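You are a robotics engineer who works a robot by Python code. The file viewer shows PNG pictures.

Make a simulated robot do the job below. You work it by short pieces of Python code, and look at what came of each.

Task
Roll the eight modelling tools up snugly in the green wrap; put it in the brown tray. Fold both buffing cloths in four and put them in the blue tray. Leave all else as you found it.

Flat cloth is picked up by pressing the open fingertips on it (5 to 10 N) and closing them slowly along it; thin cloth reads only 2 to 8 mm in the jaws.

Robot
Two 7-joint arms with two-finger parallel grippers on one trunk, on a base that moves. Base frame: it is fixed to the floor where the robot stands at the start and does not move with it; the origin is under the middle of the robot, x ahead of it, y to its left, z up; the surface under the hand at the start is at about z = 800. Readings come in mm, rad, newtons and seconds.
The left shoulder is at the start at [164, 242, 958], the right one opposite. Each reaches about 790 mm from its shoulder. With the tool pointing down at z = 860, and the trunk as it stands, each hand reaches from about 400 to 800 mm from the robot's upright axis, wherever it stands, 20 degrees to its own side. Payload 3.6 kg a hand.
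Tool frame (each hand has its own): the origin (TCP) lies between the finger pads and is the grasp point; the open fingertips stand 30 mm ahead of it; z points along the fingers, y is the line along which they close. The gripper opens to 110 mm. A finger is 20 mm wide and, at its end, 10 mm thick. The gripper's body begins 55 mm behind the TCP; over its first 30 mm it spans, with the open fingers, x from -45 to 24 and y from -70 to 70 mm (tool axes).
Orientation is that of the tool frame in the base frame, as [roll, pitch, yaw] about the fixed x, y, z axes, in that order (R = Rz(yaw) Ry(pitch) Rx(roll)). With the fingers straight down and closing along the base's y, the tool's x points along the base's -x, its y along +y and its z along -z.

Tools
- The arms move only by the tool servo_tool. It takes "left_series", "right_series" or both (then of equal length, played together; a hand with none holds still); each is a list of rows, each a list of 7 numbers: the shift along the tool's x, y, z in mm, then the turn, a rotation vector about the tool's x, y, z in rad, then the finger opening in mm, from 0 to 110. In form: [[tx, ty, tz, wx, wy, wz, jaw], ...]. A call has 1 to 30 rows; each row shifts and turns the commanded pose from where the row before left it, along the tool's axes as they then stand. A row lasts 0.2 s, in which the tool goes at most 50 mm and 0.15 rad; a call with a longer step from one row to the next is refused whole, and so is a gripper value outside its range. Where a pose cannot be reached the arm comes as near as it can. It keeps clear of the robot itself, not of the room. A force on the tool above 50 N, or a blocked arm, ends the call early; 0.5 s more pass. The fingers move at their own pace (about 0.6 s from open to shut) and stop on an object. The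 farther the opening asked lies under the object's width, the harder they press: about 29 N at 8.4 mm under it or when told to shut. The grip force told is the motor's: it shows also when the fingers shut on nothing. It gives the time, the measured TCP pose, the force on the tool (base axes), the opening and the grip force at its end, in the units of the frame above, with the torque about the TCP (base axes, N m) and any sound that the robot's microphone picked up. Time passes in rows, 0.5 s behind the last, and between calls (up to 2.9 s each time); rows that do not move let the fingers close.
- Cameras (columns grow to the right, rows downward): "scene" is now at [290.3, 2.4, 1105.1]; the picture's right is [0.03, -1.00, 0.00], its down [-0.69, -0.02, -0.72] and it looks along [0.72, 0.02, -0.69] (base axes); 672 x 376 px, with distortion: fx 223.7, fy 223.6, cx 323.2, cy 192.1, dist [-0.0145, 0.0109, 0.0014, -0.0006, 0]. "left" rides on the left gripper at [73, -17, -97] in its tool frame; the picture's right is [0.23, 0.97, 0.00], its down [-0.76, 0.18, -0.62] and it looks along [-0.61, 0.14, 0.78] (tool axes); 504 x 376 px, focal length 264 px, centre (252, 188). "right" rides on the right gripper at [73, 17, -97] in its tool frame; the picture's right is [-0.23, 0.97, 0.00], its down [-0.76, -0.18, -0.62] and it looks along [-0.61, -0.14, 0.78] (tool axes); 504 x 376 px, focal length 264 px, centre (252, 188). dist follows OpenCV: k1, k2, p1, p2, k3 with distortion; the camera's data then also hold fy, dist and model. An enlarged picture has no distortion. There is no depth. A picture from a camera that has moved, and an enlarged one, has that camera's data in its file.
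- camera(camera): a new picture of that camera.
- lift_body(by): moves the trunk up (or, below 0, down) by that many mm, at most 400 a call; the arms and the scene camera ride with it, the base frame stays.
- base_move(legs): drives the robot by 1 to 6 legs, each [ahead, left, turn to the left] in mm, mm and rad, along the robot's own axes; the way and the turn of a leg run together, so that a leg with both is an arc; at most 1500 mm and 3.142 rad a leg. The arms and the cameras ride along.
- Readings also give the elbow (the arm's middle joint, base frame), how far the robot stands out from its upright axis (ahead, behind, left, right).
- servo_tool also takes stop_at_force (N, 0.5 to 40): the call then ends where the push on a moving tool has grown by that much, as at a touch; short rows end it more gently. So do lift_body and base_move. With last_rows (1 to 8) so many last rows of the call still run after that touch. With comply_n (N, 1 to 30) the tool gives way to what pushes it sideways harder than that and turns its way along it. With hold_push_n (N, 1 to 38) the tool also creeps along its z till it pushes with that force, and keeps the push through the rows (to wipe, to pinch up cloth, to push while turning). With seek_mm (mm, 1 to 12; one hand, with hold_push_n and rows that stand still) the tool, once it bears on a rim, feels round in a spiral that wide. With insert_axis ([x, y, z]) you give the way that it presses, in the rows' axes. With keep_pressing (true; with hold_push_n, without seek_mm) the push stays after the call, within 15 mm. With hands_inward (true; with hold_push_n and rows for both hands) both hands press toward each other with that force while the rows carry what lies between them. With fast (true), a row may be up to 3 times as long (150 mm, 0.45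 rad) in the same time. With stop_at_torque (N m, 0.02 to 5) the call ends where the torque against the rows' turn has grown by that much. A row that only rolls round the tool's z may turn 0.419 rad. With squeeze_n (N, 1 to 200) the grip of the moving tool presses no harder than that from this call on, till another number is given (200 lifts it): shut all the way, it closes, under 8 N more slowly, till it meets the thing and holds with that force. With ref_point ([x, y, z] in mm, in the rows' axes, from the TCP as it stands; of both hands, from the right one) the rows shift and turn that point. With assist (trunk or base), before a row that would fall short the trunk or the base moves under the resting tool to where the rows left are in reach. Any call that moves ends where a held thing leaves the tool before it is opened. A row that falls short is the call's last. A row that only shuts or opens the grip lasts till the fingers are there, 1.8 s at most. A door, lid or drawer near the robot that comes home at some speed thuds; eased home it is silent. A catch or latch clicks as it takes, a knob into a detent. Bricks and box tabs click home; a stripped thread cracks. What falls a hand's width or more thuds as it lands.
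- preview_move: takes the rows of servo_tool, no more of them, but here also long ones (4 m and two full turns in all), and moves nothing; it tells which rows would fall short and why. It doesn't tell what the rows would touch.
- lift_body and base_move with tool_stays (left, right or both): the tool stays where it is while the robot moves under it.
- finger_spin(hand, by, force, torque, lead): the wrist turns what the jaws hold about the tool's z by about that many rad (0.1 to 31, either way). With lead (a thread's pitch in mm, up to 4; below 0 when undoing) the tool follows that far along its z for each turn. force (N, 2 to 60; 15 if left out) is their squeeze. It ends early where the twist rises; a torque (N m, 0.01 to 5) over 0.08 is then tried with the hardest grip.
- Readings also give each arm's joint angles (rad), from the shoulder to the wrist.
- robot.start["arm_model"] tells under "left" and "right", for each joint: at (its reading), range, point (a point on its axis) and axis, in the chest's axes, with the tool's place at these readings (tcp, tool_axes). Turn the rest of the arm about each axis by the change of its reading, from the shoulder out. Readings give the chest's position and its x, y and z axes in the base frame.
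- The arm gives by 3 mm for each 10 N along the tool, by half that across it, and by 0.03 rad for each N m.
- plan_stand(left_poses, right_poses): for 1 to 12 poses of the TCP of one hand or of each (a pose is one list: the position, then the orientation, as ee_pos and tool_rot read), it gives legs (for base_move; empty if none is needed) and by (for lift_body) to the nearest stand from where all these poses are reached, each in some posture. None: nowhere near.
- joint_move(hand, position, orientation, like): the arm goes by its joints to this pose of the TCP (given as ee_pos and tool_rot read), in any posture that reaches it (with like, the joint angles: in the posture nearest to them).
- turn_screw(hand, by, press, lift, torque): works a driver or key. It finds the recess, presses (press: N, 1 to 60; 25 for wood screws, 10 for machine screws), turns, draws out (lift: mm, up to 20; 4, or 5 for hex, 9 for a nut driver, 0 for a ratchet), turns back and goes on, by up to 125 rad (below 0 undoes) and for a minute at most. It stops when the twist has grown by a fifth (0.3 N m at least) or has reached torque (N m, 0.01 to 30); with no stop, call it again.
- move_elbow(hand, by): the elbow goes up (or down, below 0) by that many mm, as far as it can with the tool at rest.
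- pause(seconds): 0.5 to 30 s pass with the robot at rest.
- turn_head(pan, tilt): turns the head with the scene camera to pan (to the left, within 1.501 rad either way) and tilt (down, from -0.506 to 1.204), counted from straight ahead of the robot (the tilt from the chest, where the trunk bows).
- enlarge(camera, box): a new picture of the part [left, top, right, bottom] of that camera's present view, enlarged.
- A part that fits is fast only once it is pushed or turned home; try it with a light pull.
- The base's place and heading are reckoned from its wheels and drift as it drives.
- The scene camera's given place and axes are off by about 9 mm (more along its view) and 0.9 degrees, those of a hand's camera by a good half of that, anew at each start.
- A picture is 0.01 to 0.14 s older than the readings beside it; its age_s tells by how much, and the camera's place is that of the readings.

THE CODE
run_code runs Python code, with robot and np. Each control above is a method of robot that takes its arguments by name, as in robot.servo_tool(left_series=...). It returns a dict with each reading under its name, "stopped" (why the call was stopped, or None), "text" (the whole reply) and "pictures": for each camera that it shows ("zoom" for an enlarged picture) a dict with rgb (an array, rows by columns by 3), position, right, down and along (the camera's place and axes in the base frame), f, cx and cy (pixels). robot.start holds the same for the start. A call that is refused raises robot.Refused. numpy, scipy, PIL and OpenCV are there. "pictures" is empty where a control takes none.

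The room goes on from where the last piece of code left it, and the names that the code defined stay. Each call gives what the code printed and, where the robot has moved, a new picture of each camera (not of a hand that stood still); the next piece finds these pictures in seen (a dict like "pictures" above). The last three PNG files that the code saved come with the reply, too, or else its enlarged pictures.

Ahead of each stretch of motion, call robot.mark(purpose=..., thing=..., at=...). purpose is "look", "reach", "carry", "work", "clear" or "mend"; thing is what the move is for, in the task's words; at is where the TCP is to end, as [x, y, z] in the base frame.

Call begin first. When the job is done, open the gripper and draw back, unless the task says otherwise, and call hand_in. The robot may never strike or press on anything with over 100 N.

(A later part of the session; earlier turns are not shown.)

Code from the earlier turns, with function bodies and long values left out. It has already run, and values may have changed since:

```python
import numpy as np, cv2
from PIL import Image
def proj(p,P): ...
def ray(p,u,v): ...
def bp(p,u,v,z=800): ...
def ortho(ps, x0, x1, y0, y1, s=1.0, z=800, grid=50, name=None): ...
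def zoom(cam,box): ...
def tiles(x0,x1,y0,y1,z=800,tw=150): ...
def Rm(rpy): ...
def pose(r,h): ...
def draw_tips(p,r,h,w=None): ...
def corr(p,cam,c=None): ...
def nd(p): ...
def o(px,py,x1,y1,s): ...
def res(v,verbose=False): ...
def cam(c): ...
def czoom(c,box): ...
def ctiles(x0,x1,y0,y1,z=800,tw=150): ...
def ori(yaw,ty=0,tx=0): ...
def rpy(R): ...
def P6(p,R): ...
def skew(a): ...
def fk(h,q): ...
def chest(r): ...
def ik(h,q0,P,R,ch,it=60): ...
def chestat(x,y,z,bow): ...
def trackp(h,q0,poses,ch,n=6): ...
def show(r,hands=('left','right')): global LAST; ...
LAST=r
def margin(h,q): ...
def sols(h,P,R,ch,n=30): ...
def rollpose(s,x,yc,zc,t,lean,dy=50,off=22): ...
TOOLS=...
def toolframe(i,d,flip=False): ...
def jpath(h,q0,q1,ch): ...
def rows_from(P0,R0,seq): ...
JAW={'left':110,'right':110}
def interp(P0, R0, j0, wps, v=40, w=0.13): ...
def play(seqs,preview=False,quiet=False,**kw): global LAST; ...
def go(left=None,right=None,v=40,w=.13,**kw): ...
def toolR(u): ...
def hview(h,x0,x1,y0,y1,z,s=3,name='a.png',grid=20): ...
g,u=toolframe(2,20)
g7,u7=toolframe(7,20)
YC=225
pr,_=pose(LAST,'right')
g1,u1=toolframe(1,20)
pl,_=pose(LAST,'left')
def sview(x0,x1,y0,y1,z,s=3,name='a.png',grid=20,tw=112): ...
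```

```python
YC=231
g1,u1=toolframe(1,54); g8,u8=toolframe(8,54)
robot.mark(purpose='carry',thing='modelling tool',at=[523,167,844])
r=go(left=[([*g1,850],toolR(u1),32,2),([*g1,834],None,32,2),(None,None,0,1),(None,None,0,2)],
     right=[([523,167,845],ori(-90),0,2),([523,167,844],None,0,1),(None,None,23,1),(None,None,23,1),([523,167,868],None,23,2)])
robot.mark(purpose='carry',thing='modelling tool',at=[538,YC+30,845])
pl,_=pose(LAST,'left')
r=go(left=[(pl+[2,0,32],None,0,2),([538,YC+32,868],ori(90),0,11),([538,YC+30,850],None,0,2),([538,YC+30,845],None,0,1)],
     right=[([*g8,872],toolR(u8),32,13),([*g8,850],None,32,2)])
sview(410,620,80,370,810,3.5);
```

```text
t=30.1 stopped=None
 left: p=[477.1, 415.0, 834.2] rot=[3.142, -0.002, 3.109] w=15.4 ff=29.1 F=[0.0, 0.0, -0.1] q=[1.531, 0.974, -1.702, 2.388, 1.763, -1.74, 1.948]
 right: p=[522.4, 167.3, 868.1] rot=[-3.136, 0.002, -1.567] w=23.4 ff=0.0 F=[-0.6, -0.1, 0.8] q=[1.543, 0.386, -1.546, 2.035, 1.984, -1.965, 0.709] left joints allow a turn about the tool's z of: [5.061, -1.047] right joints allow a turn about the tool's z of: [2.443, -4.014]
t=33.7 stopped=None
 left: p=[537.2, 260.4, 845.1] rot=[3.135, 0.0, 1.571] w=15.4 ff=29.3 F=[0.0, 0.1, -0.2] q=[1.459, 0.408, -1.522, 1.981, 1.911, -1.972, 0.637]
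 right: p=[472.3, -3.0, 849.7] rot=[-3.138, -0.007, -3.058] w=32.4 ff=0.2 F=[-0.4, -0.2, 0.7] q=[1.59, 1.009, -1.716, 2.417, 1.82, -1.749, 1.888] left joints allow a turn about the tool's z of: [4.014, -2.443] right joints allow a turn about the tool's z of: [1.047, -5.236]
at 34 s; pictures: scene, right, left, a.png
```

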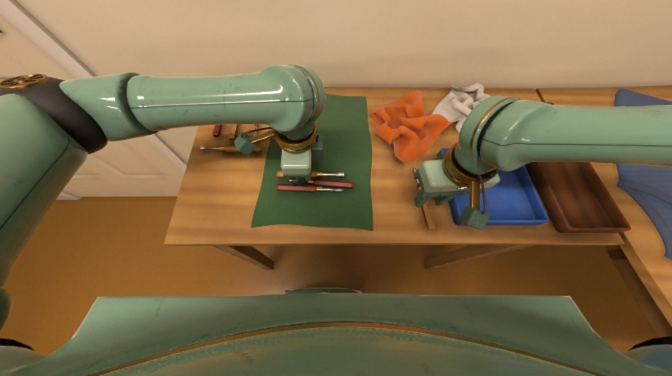

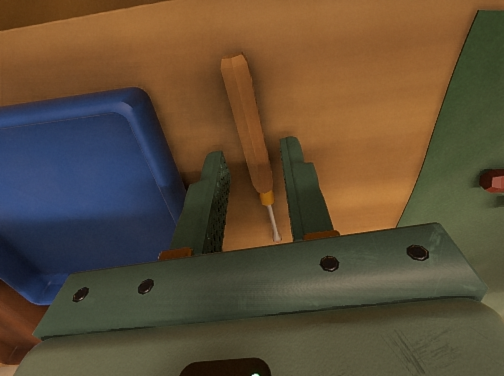

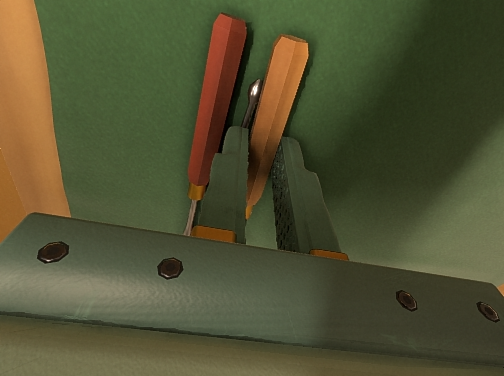

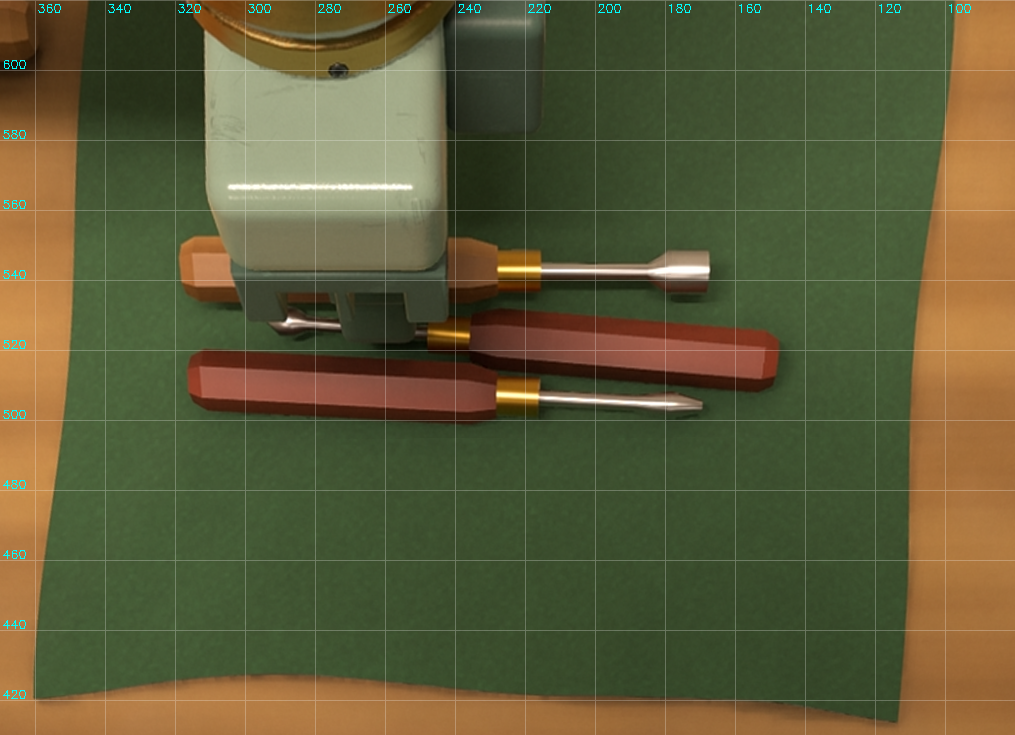

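```python
robot.mark(purpose='carry',thing='modelling tool',at=[541,261,843])
r=go(left=[([541,261,844],ori(90),0,1),(None,None,0,1),(None,None,23,1),(None,None,23,1),([541,261,868],None,23,2)],
     right=[([*g8,834],toolR(u8),32,2),(None,None,32,1),(None,None,0,1),(None,None,0,2)],quiet=True)
print(r['right_width'])
g3,u3=toolframe(3,50)
robot.mark(purpose='carry',thing='modelling tool',at=[558,YC-30,844])
pr,_=pose(LAST,'right')
R3=ori(np.degrees(np.arctan2(u3[1],u3[0])))
r=go(left=[([*g3,872],R3,30,9),([*g3,856],None,30,2)],
     right=[(pr+[2,0,34],None,0,2),([558,YC-32,868],ori(-90),0,11),([558,YC-30,850],None,0,2),([558,YC-30,844],None,0,1)])
hview('left',560,720,340,520,807,4,'b.png')
sview(410,620,80,370,810,3.5);
```

```text
15.4
t=39.5 stopped=None
 left: p=[614.3, 411.1, 856.7] rot=[3.14, 0.004, 1.56] w=29.4 ff=0.0 F=[0.1, 0.0, -0.1] q=[1.414, 0.778, -1.349, 1.88, 1.958, -1.965, 0.131]
 right: p=[558.6, 201.5, 843.2] rot=[-3.136, 0.0, -1.571] w=15.4 ff=28.7 F=[-0.1, 0.4, 0.0] q=[1.48, 0.264, -1.529, 1.801, 1.915, -1.953, 0.592] left joints allow a turn about the tool's z of: [3.491, -2.967] right joints allow a turn about the tool's z of: [3.142, -3.84]
at 39 s; pictures: scene, right, left, b.png, a.png
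```

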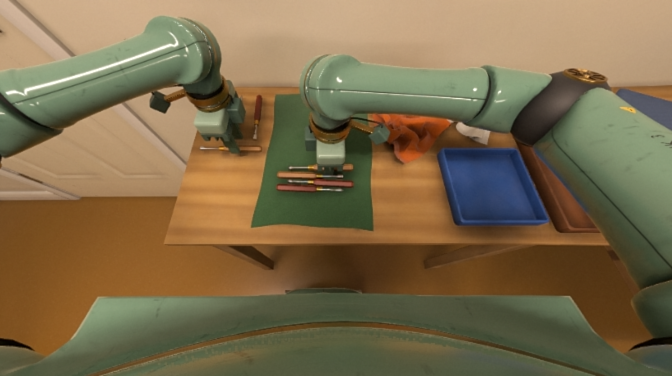

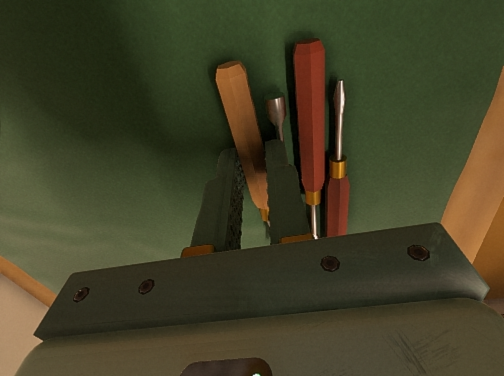

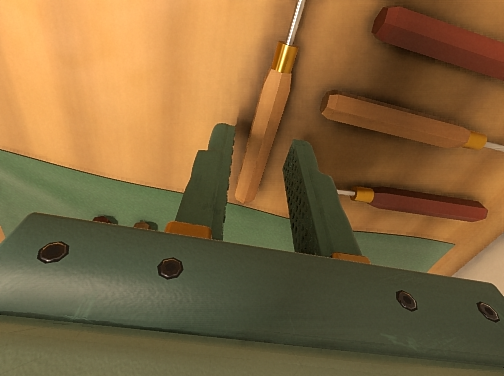

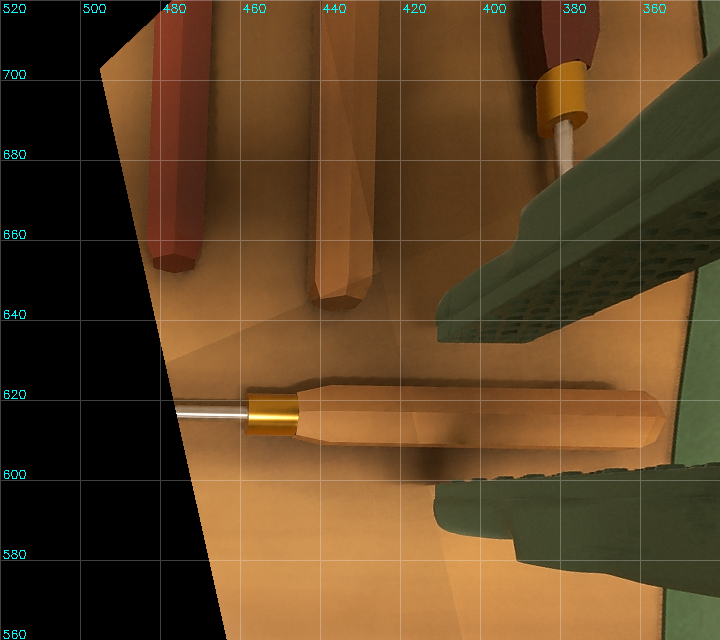

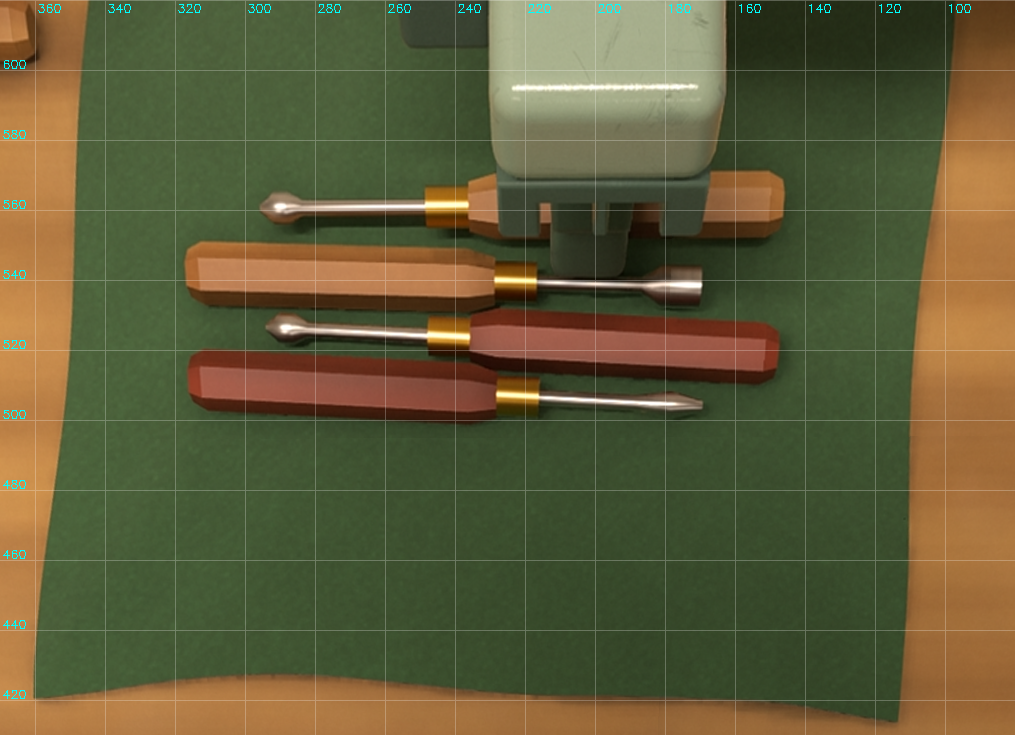

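```python
robot.mark(purpose='carry',thing='modelling tool',at=[540,201,854])
r=go(left=[([615.5,411,834],R3,30,2),(None,None,30,1),(None,None,0,1),(None,None,0,2)],
     right=[([557,201,843],ori(-90),0,1),(None,None,0,1),(None,None,23,1),(None,None,23,1),([557,201,868],None,23,2)],quiet=True)
print(r['left_width'])
pl,_=pose(LAST,'left')
r=go(left=[(pl+[0,0,38],None,0,2),([540,205,874],ori(90),0,7),([540,201,859],None,0,2),([540,201,854],None,0,1)],
     right=[([490,10,885],None,36,6)])
sview(410,620,80,370,815,3.5);
```

```text
15.4
t=44.6 stopped=None
 left: p=[540.7, 200.0, 854.3] rot=[3.141, 0.002, 1.572] w=15.4 ff=28.9 F=[-0.1, -0.1, -0.2] q=[1.501, 0.213, -1.531, 1.826, 1.953, -1.977, 0.682]
 right: p=[489.7, 9.1, 885.4] rot=[-3.142, -0.002, -1.572] w=36.4 ff=0.1 F=[-0.7, 0.4, 0.7] q=[1.511, 0.96, -1.468, 2.389, 2.019, -1.957, 0.487] left joints allow a turn about the tool's z of: [4.014, -2.443] right joints allow a turn about the tool's z of: [2.618, -4.014]
at 45 s; pictures: scene, right, left, a.png
```

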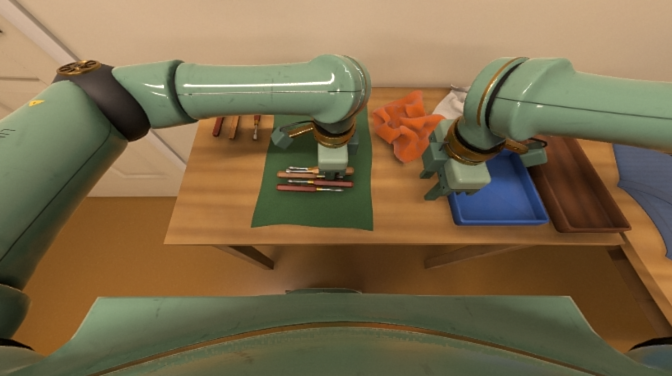

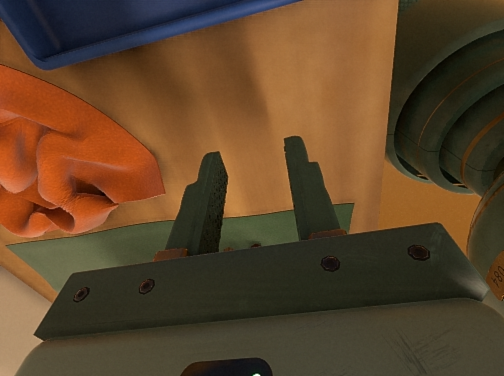

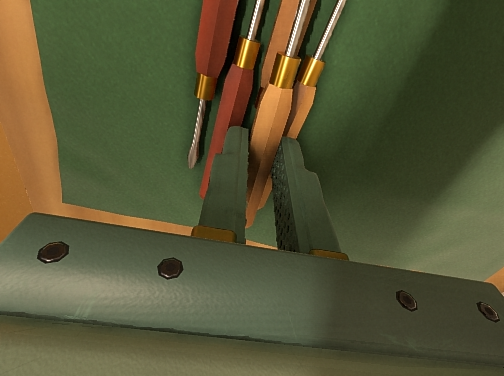

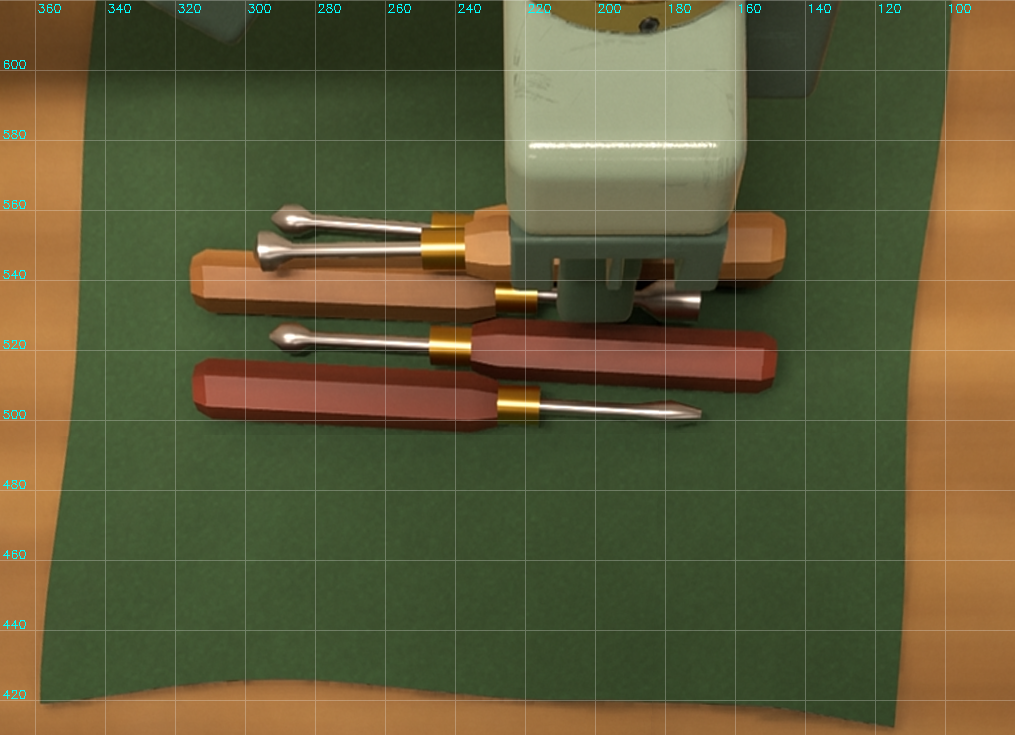

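```python
TOOLS[5]=((642.5,436.5),(791,434)); TOOLS[4]=((652.5,477),(802.5,473.5)); TOOLS[6]=((792,386),(637.5,378.5))
g5,u5=toolframe(5,54)
robot.mark(purpose='reach',thing='modelling tool',at=[*g5,834])
pl,_=pose(LAST,'left')
r=go(left=[([540,201,853],None,0,1),(None,None,23,1),(None,None,23,1),([540,201,874],None,23,2),([*g5,872],toolR(u5),30,12),([*g5,858],None,30,1)])
hview('left',620,820,360,510,807,4,'b.png')
sview(470,600,120,340,815,4);
```

```text
t=48.9 stopped=None
 left: p=[696.7, 436.5, 857.7] rot=[-3.14, -0.007, 3.129] w=29.4 ff=0.2 F=[0.1, 0.1, -0.1] q=[1.604, 0.677, -1.543, 1.482, 2.005, -1.787, 1.354] left joints allow a turn about the tool's z of: [4.538, -1.745]
at 49 s; pictures: scene, left, b.png, a.png
```

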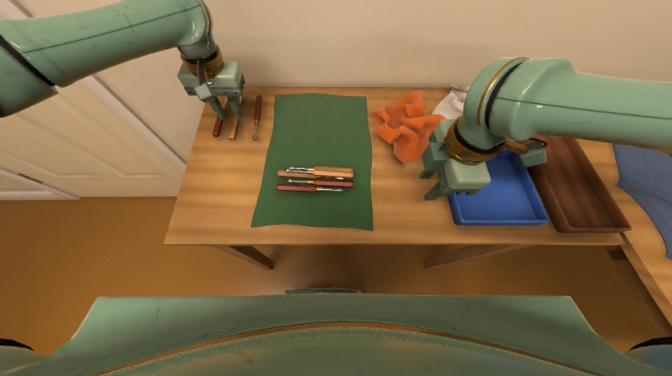

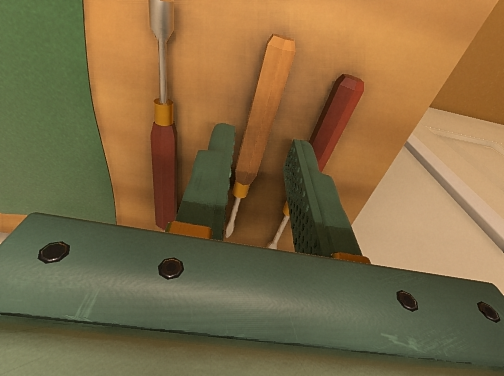

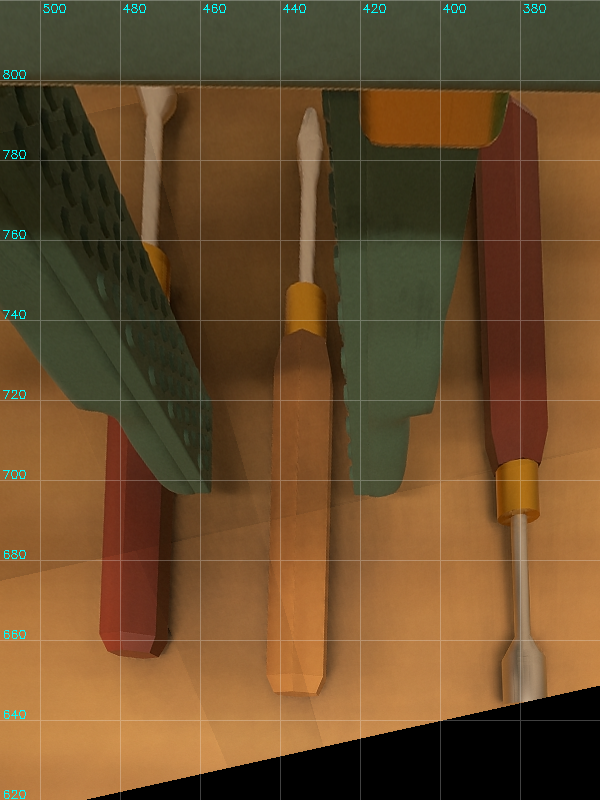

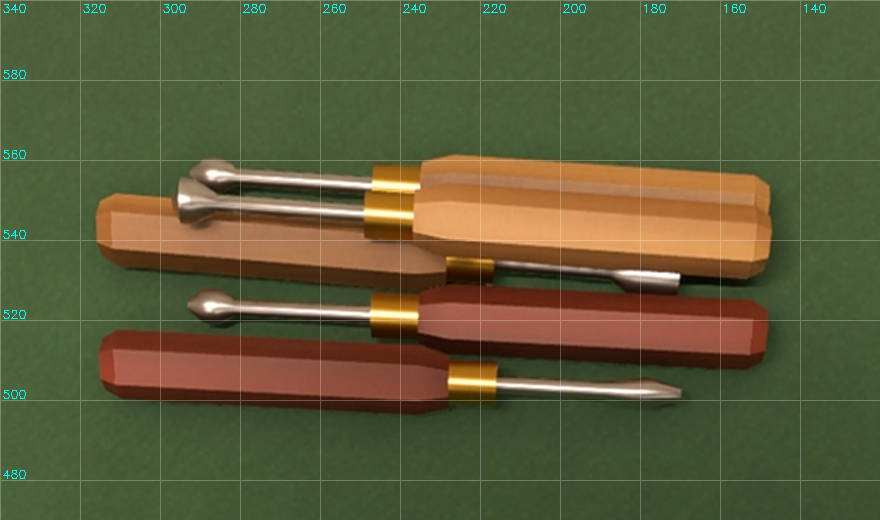

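```python
TOOLS[5]=((646,436),(793,432.5)); TOOLS[4]=((655,477),(804,470.5)); TOOLS[6]=((795,385),(640,378))
def pick_place(i,x,y,z,yaw,nxt,Rpick=None,zc=882):
    g,u=toolframe(i,54); R=toolR(u) if u[0]>0 else toolR(-u)
    robot.mark(purpose='reach',thing='modelling tool',at=[*g,834])
    r=go(left=[([*g,834],R,30,2),(None,None,30,1),(None,None,0,1),(None,None,0,1)],quiet=True)
    print('width',r['left_width'],r['left_wrist_force'])
    if not 13<r['left_width']<18: return
    robot.mark(purpose='carry',thing='modelling tool',at=[x,y,z])
    r=go(left=[([g[0]-3,g[1],870],None,0,2),([x+2,y+3,zc],ori(yaw),0,11),([x,y,z+5],None,0,2),([x,y,z],None,0,1),(None,None,0,1),(None,None,23,1),(None,None,23,1)],quiet=True)
    print(r['left_wrist_force'])
    if nxt:
        g,u=toolframe(nxt,54); R=toolR(u) if u[0]>0 else toolR(-u)
        robot.mark(purpose='reach',thing='modelling tool',at=[*g,834])
        r=go(left=[([x,y,zc],None,23,2),([*g,876],R,30,12),([*g,858],None,30,1)])
pick_place(5,523,261,860,92,4)
hview('left',620,820,360,510,807,4,'b.png')
sview(470,600,120,340,815,4);
```

```text
width 15.4 [0.0, 0.0, 0.3]
[0.1, -0.3, -0.1]
t=58.1 stopped=None
 left: p=[709.1, 474.1, 858.5] rot=[-3.138, 0.005, 3.095] w=29.4 ff=0.2 F=[-0.1, 0.1, 0.1] q=[1.578, 0.726, -1.496, 1.421, 1.99, -1.792, 1.21] left joints allow a turn about the tool's z of: [4.363, -1.92]
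at 58 s; pictures: scene, left, b.png, a.png
```

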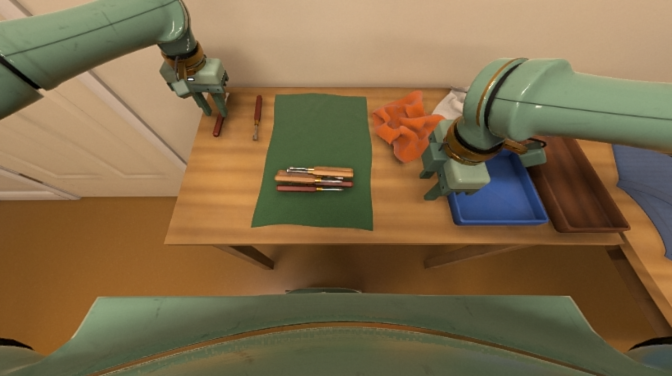

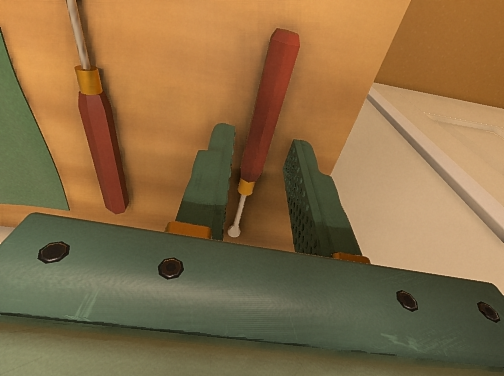

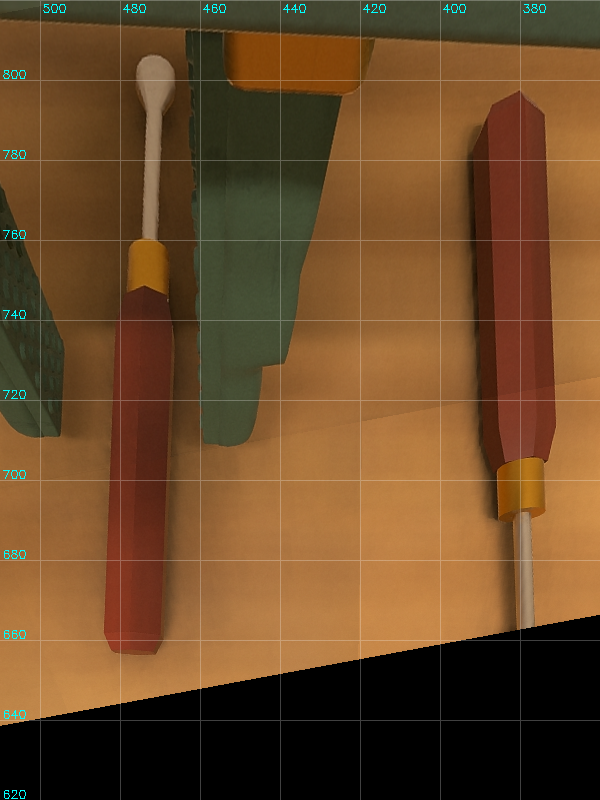

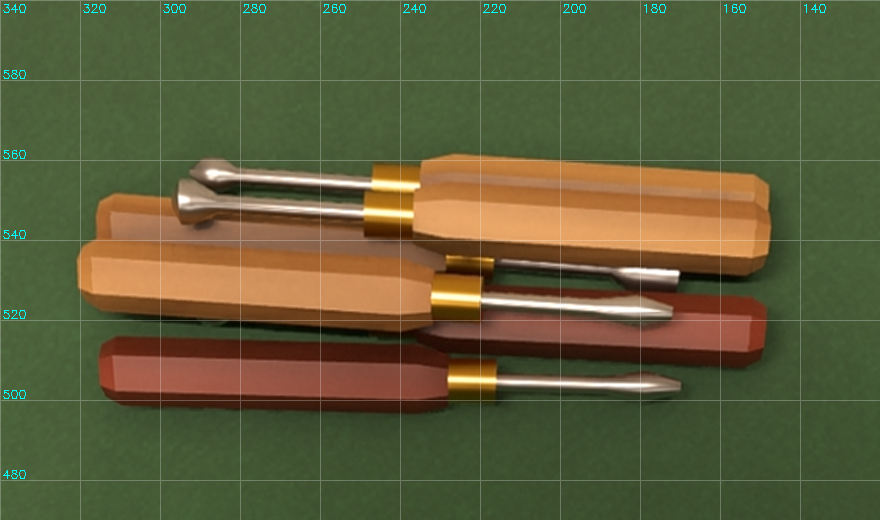

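```python
TOOLS[4]=((656.5,477),(806,471.3)); TOOLS[6]=((795,384),(640,377))
pick_place(4,556,260,860,93,6)
hview('left',620,820,320,450,807,4,'b.png')
sview(470,600,120,340,815,4);
```

```text
width 15.4 [0.1, -0.1, 0.2]
[0.1, -0.2, -0.1]
t=67.9 stopped=None
 left: p=[741.4, 381.3, 858.5] rot=[-3.14, -0.002, -3.092] w=29.4 ff=0.1 F=[0.1, -0.4, 0.1] q=[1.621, 0.44, -1.541, 1.192, 2.012, -1.789, 1.363] left joints allow a turn about the tool's z of: [4.538, -1.745]
at 68 s; pictures: scene, left, b.png, a.png
```

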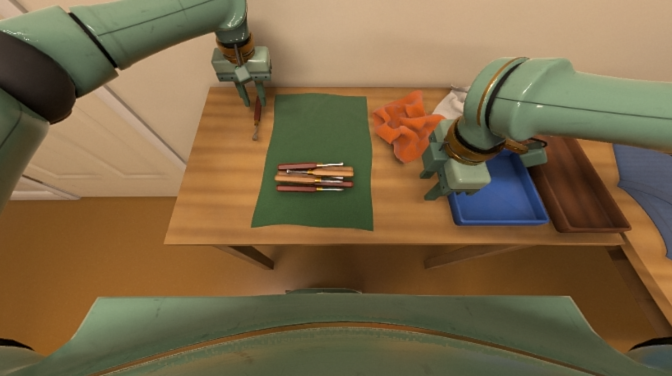

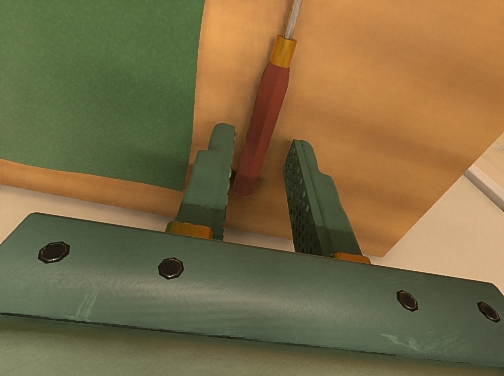

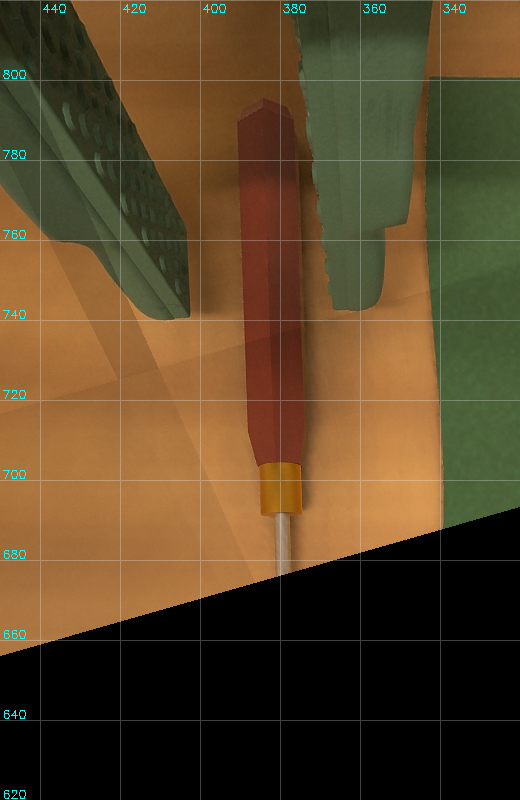

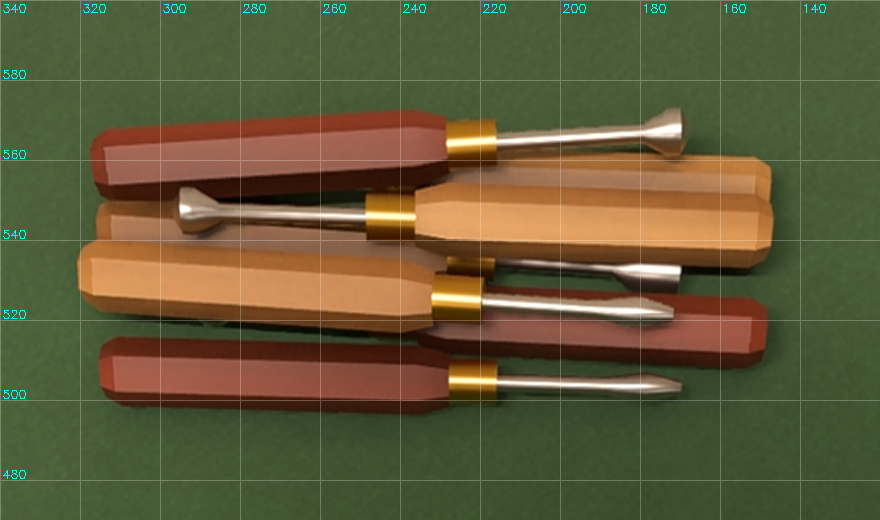

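```python
TOOLS[6]=((793,383.5),(640,378))
pick_place(6,522,200,869,92,None,zc=890)
robot.mark(purpose='reach',thing='green wrap',at=[440,YC+65,850])
r=go(left=[([522,200,892],None,23,2),([465,YC+75,872],ori(90),36,5)])
sview(410,620,80,370,803,3.5);
```

```text
width 15.4 [0.1, -0.1, 0.2]
[0.1, -0.1, 0.2]
t=75.5 stopped=None
 left: p=[464.4, 306.6, 872.6] rot=[-3.14, -0.002, 1.573] w=36.4 ff=0.1 F=[0.3, -0.3, 0.3] q=[1.532, 0.567, -1.567, 2.337, 1.986, -1.986, 0.85] left joints allow a turn about the tool's z of: [4.189, -2.269]
at 75 s; pictures: scene, left, a.png
```

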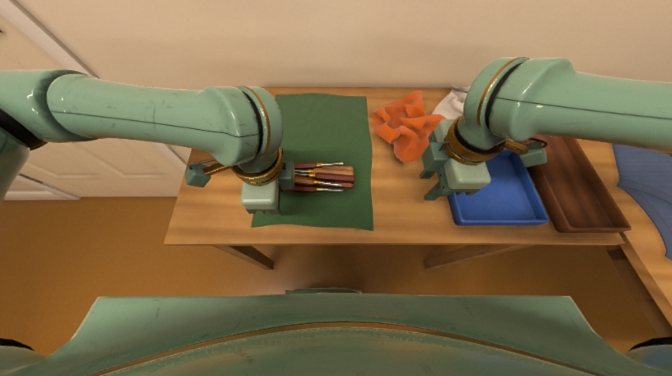

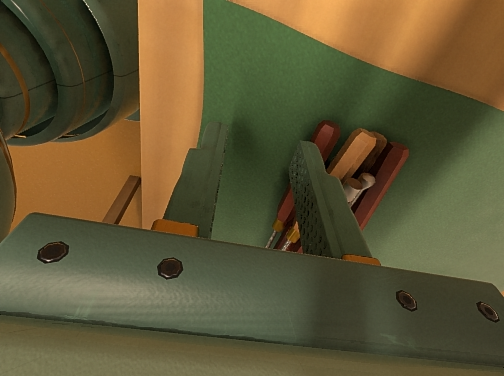

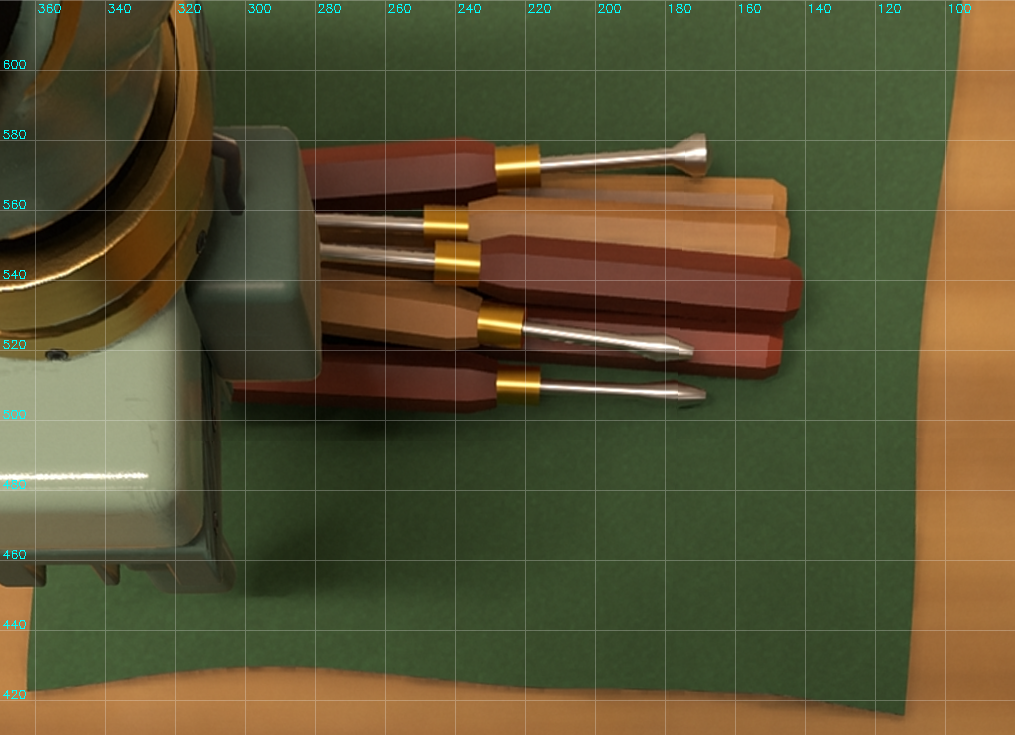

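```python
def pinch(hs,force=7,dirs=None,w0=None,nstill=4,step=4):
    # hs: hands standing just over the cloth; dirs: base-frame shift of the TCP per mm closed (keeps one finger still)
    seqs={}
    for h in hs:
        P,R=pose(LAST,h); w=JAW[h]; d=np.zeros(3) if not dirs or dirs.get(h) is None else np.array(dirs[h],float)
        s=[(P,R,w)]*nstill; j=w
        while j>0:
            j=j-step if j-step>=4 else 0
            s.append((P+d*(w-max(j,4))/2,R,j))
        s+= [s[-1]]*2; seqs[h]=s
    return play(seqs,hold_push_n=force)
HL=[429+5+15,YC+62]; HR=[423+5+15,YC-62]
robot.mark(purpose='reach',thing='green wrap',at=[*HL,832])
wl=[([*HL,850],ori(90),30,4),([*HL,835],None,30,3)]; wr=[([*HR,852],ori(-90),30,4),([*HR,835],None,30,3)]
go(left=wl,right=wr,preview=True)
r=go(left=wl,right=wr)
```

```text
every row is in reach
t=77.3 stopped=None
 left: p=[449.5, 292.8, 834.7] rot=[3.138, -0.002, 1.571] w=30.4 ff=0.1 F=[0.0, 0.0, 0.2] q=[1.435, 0.511, -1.632, 2.318, 1.836, -1.969, 0.887]
 right: p=[443.1, 169.6, 834.5] rot=[3.138, -0.005, -1.574] w=30.4 ff=0.0 F=[-0.5, 0.2, 0.4] q=[1.457, 0.351, -1.656, 2.234, 1.861, -1.963, 0.963] left joints allow a turn about the tool's z of: [4.189, -2.094] right joints allow a turn about the tool's z of: [2.094, -4.363]
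at 77 s; pictures: scene, right, left
```

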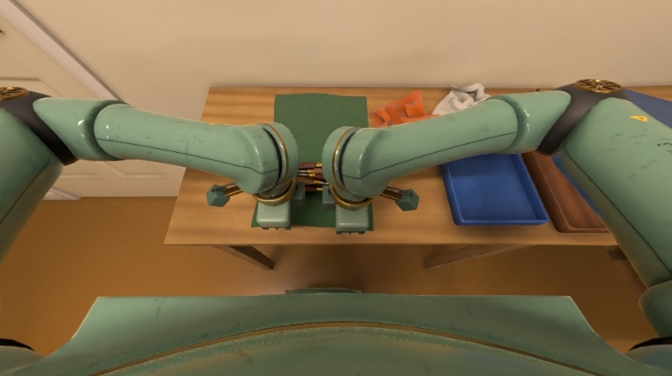

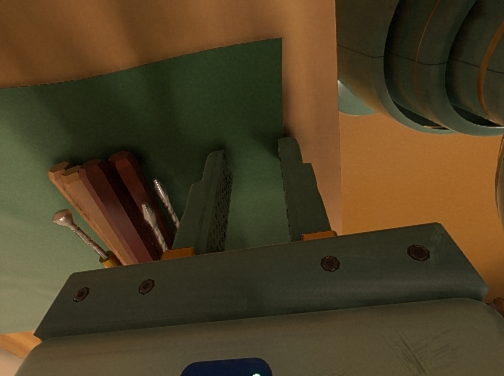

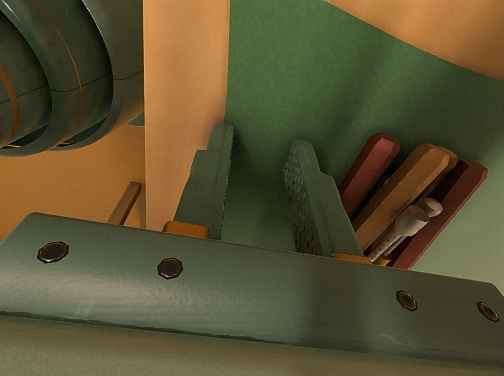

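```python
robot.mark(purpose='work',thing='green wrap',at=[HL[0]+13,HL[1],831])
r=pinch(['left','right'],7,dirs={'left':[1,0,0],'right':[1,0,0]})
zl=czoom('left',[170,60,370,210]); zr=czoom('right',[160,70,360,220])
Image.fromarray(np.hstack([zl['rgb'],zr['rgb']])).save('b.png')
sview(400,620,80,370,803,3.5);
```

```text
t=80.0 stopped=None
 left: p=[461.6, 292.3, 833.1] rot=[-3.14, 0.005, 1.569] w=2.0 ff=28.6 F=[-1.7, -0.6, 6.5] q=[1.428, 0.522, -1.613, 2.276, 1.834, -1.951, 0.82]
 right: p=[455.1, 170.0, 831.7] rot=[3.14, 0.002, -1.571] w=2.0 ff=29.4 F=[-2.3, 0.4, 5.8] q=[1.447, 0.363, -1.641, 2.197, 1.848, -1.953, 0.902] left joints allow a turn about the tool's z of: [4.189, -2.269] right joints allow a turn about the tool's z of: [2.094, -4.189]
at 80 s; pictures: scene, right, left, b.png, a.png
```

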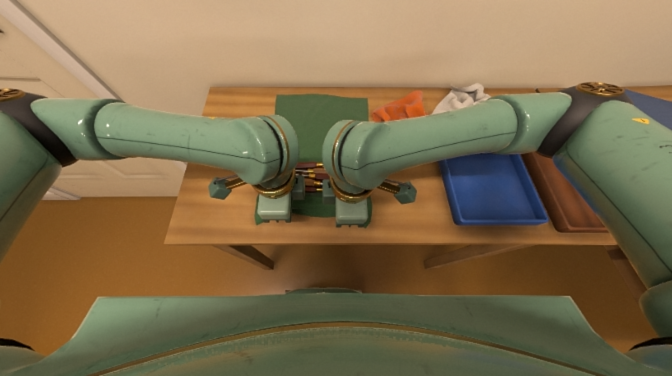

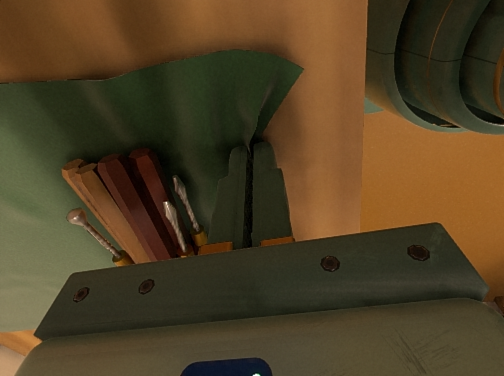

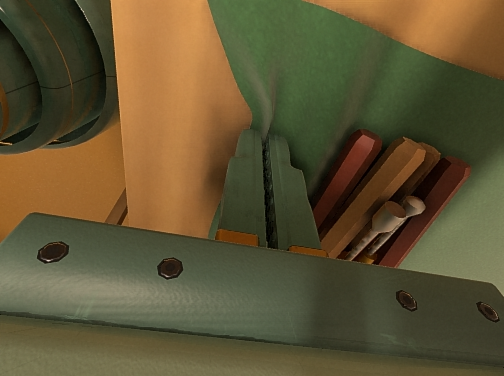

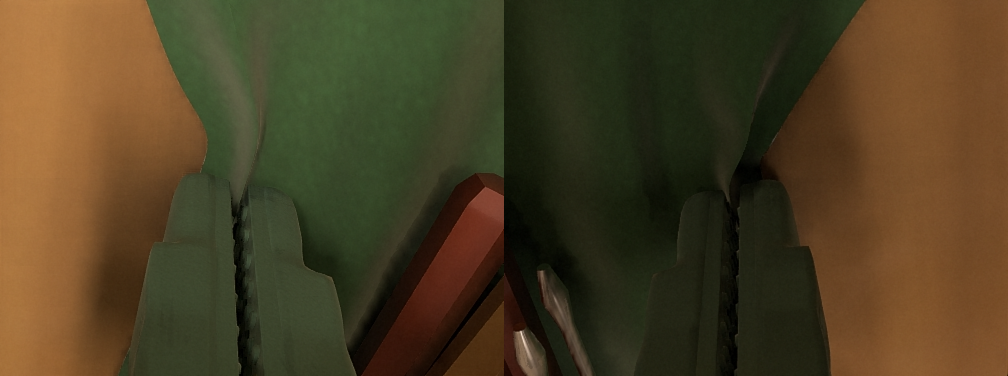

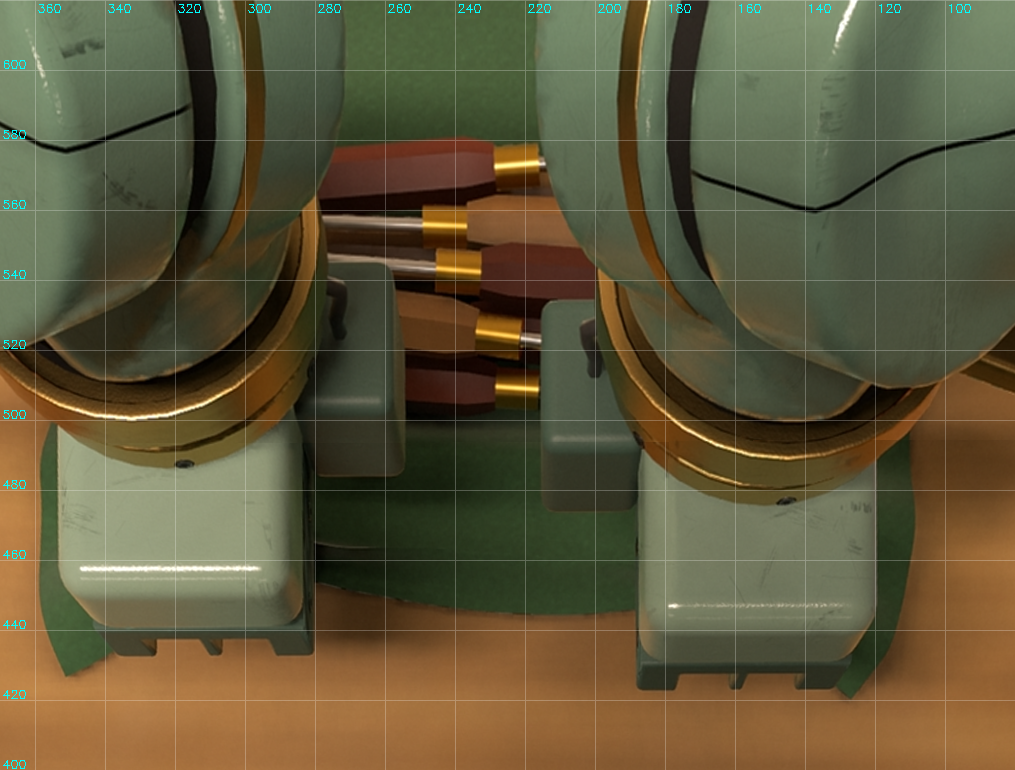

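```python
def tipP(T,R): return np.array(T,float)-30*R[:,2]
def hemwp(pts,dy=62,offs=(3,-3),jaw=0,lean=0):
    W={}
    for h,s,o_ in(('left',1,offs[0]),('right',-1,offs[1])):
        W[h]=[(tipP([x+o_,YC+s*dy,z],ori(90*s,t,-lean*s)),ori(90*s,t,-lean*s),jaw,n) for x,z,t,n in pts]
    return W
def ends(name='b.png'):
    zl=czoom('left',[130,20,450,260]); zr=czoom('right',[60,20,380,260])
    Image.fromarray(np.hstack([zl['rgb'],zr['rgb']])).save(name)
robot.mark(purpose='work',thing='green wrap',at=[570,YC+62,885])
W=hemwp([(461,818,0,1),(466,832,0,1),(477,846,2,1),(494,856,5,1),(515,860,9,2),(540,860,15,2),(562,858,21,2)])
go(**W,preview=True)
r=go(**W); ends()
sview(440,700,80,370,820,3.5);
```

```text
every row is in reach
t=82.5 stopped=None
 left: p=[576.6, 292.7, 883.4] rot=[-2.779, 0.0, 1.575] w=2.0 ff=29.2 F=[-0.6, -4.2, 1.3] q=[1.595, 0.419, -1.515, 1.627, 2.449, -2.079, 0.361]
 right: p=[570.2, 169.2, 884.1] rot=[2.777, 0.0, -1.573] w=2.0 ff=28.5 F=[-0.2, 3.3, 0.3] q=[1.576, 0.298, -1.494, 1.567, 2.44, -2.093, 0.426] left joints allow a turn about the tool's z of: [3.84, -3.316] right joints allow a turn about the tool's z of: [3.316, -4.014]
at 83 s; pictures: scene, right, left, b.png, a.png
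```

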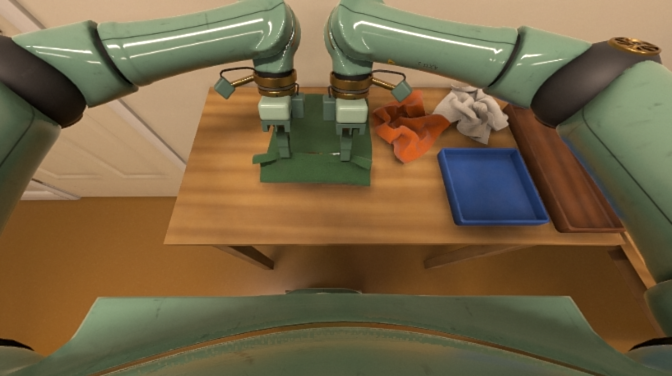

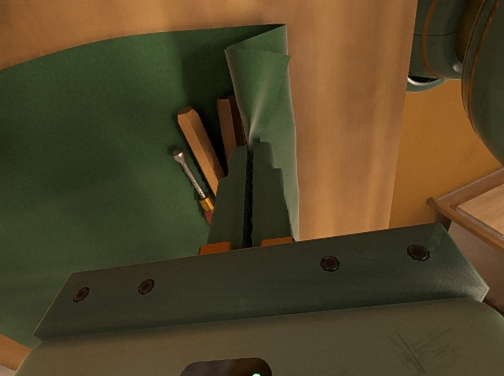

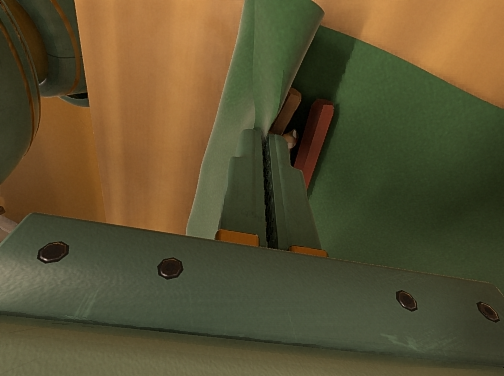

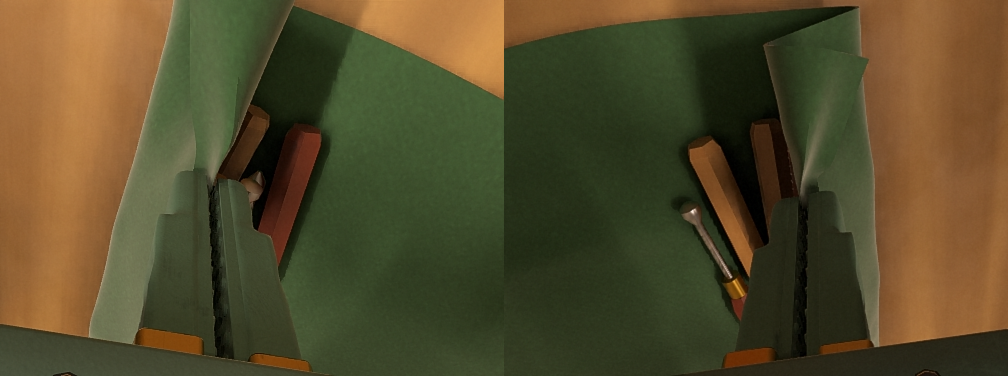

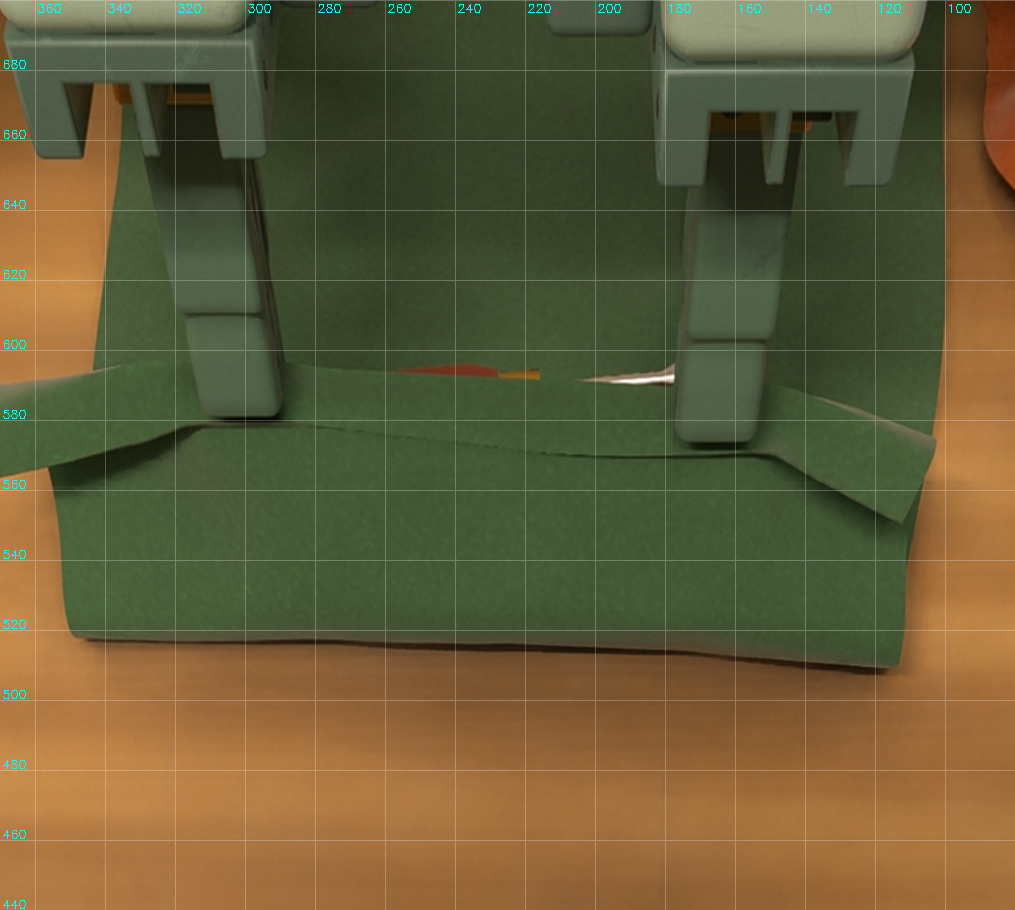

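```python
robot.mark(purpose='work',thing='green wrap',at=[636,YC+61,860])
W=hemwp([(585,855,25,2),(604,848,29,2),(618,836,32,2)],dy=61,offs=(2,-2))
go(**W,preview=True)
r=go(**W); ends()
sview(480,740,80,370,820,3.5);
```

```text
every row is in reach
t=84.4 stopped=None
 left: p=[635.3, 292.4, 861.2] rot=[-2.585, 0.0, 1.569] w=2.0 ff=28.2 F=[-0.6, -3.8, 2.2] q=[1.583, 0.216, -1.56, 1.065, 2.672, -2.285, 0.145]
 right: p=[631.8, 170.3, 860.8] rot=[2.583, -0.002, -1.568] w=2.0 ff=28.9 F=[-0.9, 2.3, 0.3] q=[1.566, 0.089, -1.527, 0.965, 2.658, -2.307, 0.185] left joints allow a turn about the tool's z of: [3.491, -3.142] right joints allow a turn about the tool's z of: [2.967, -3.491]
at 84 s; pictures: scene, right, left, b.png, a.png
```

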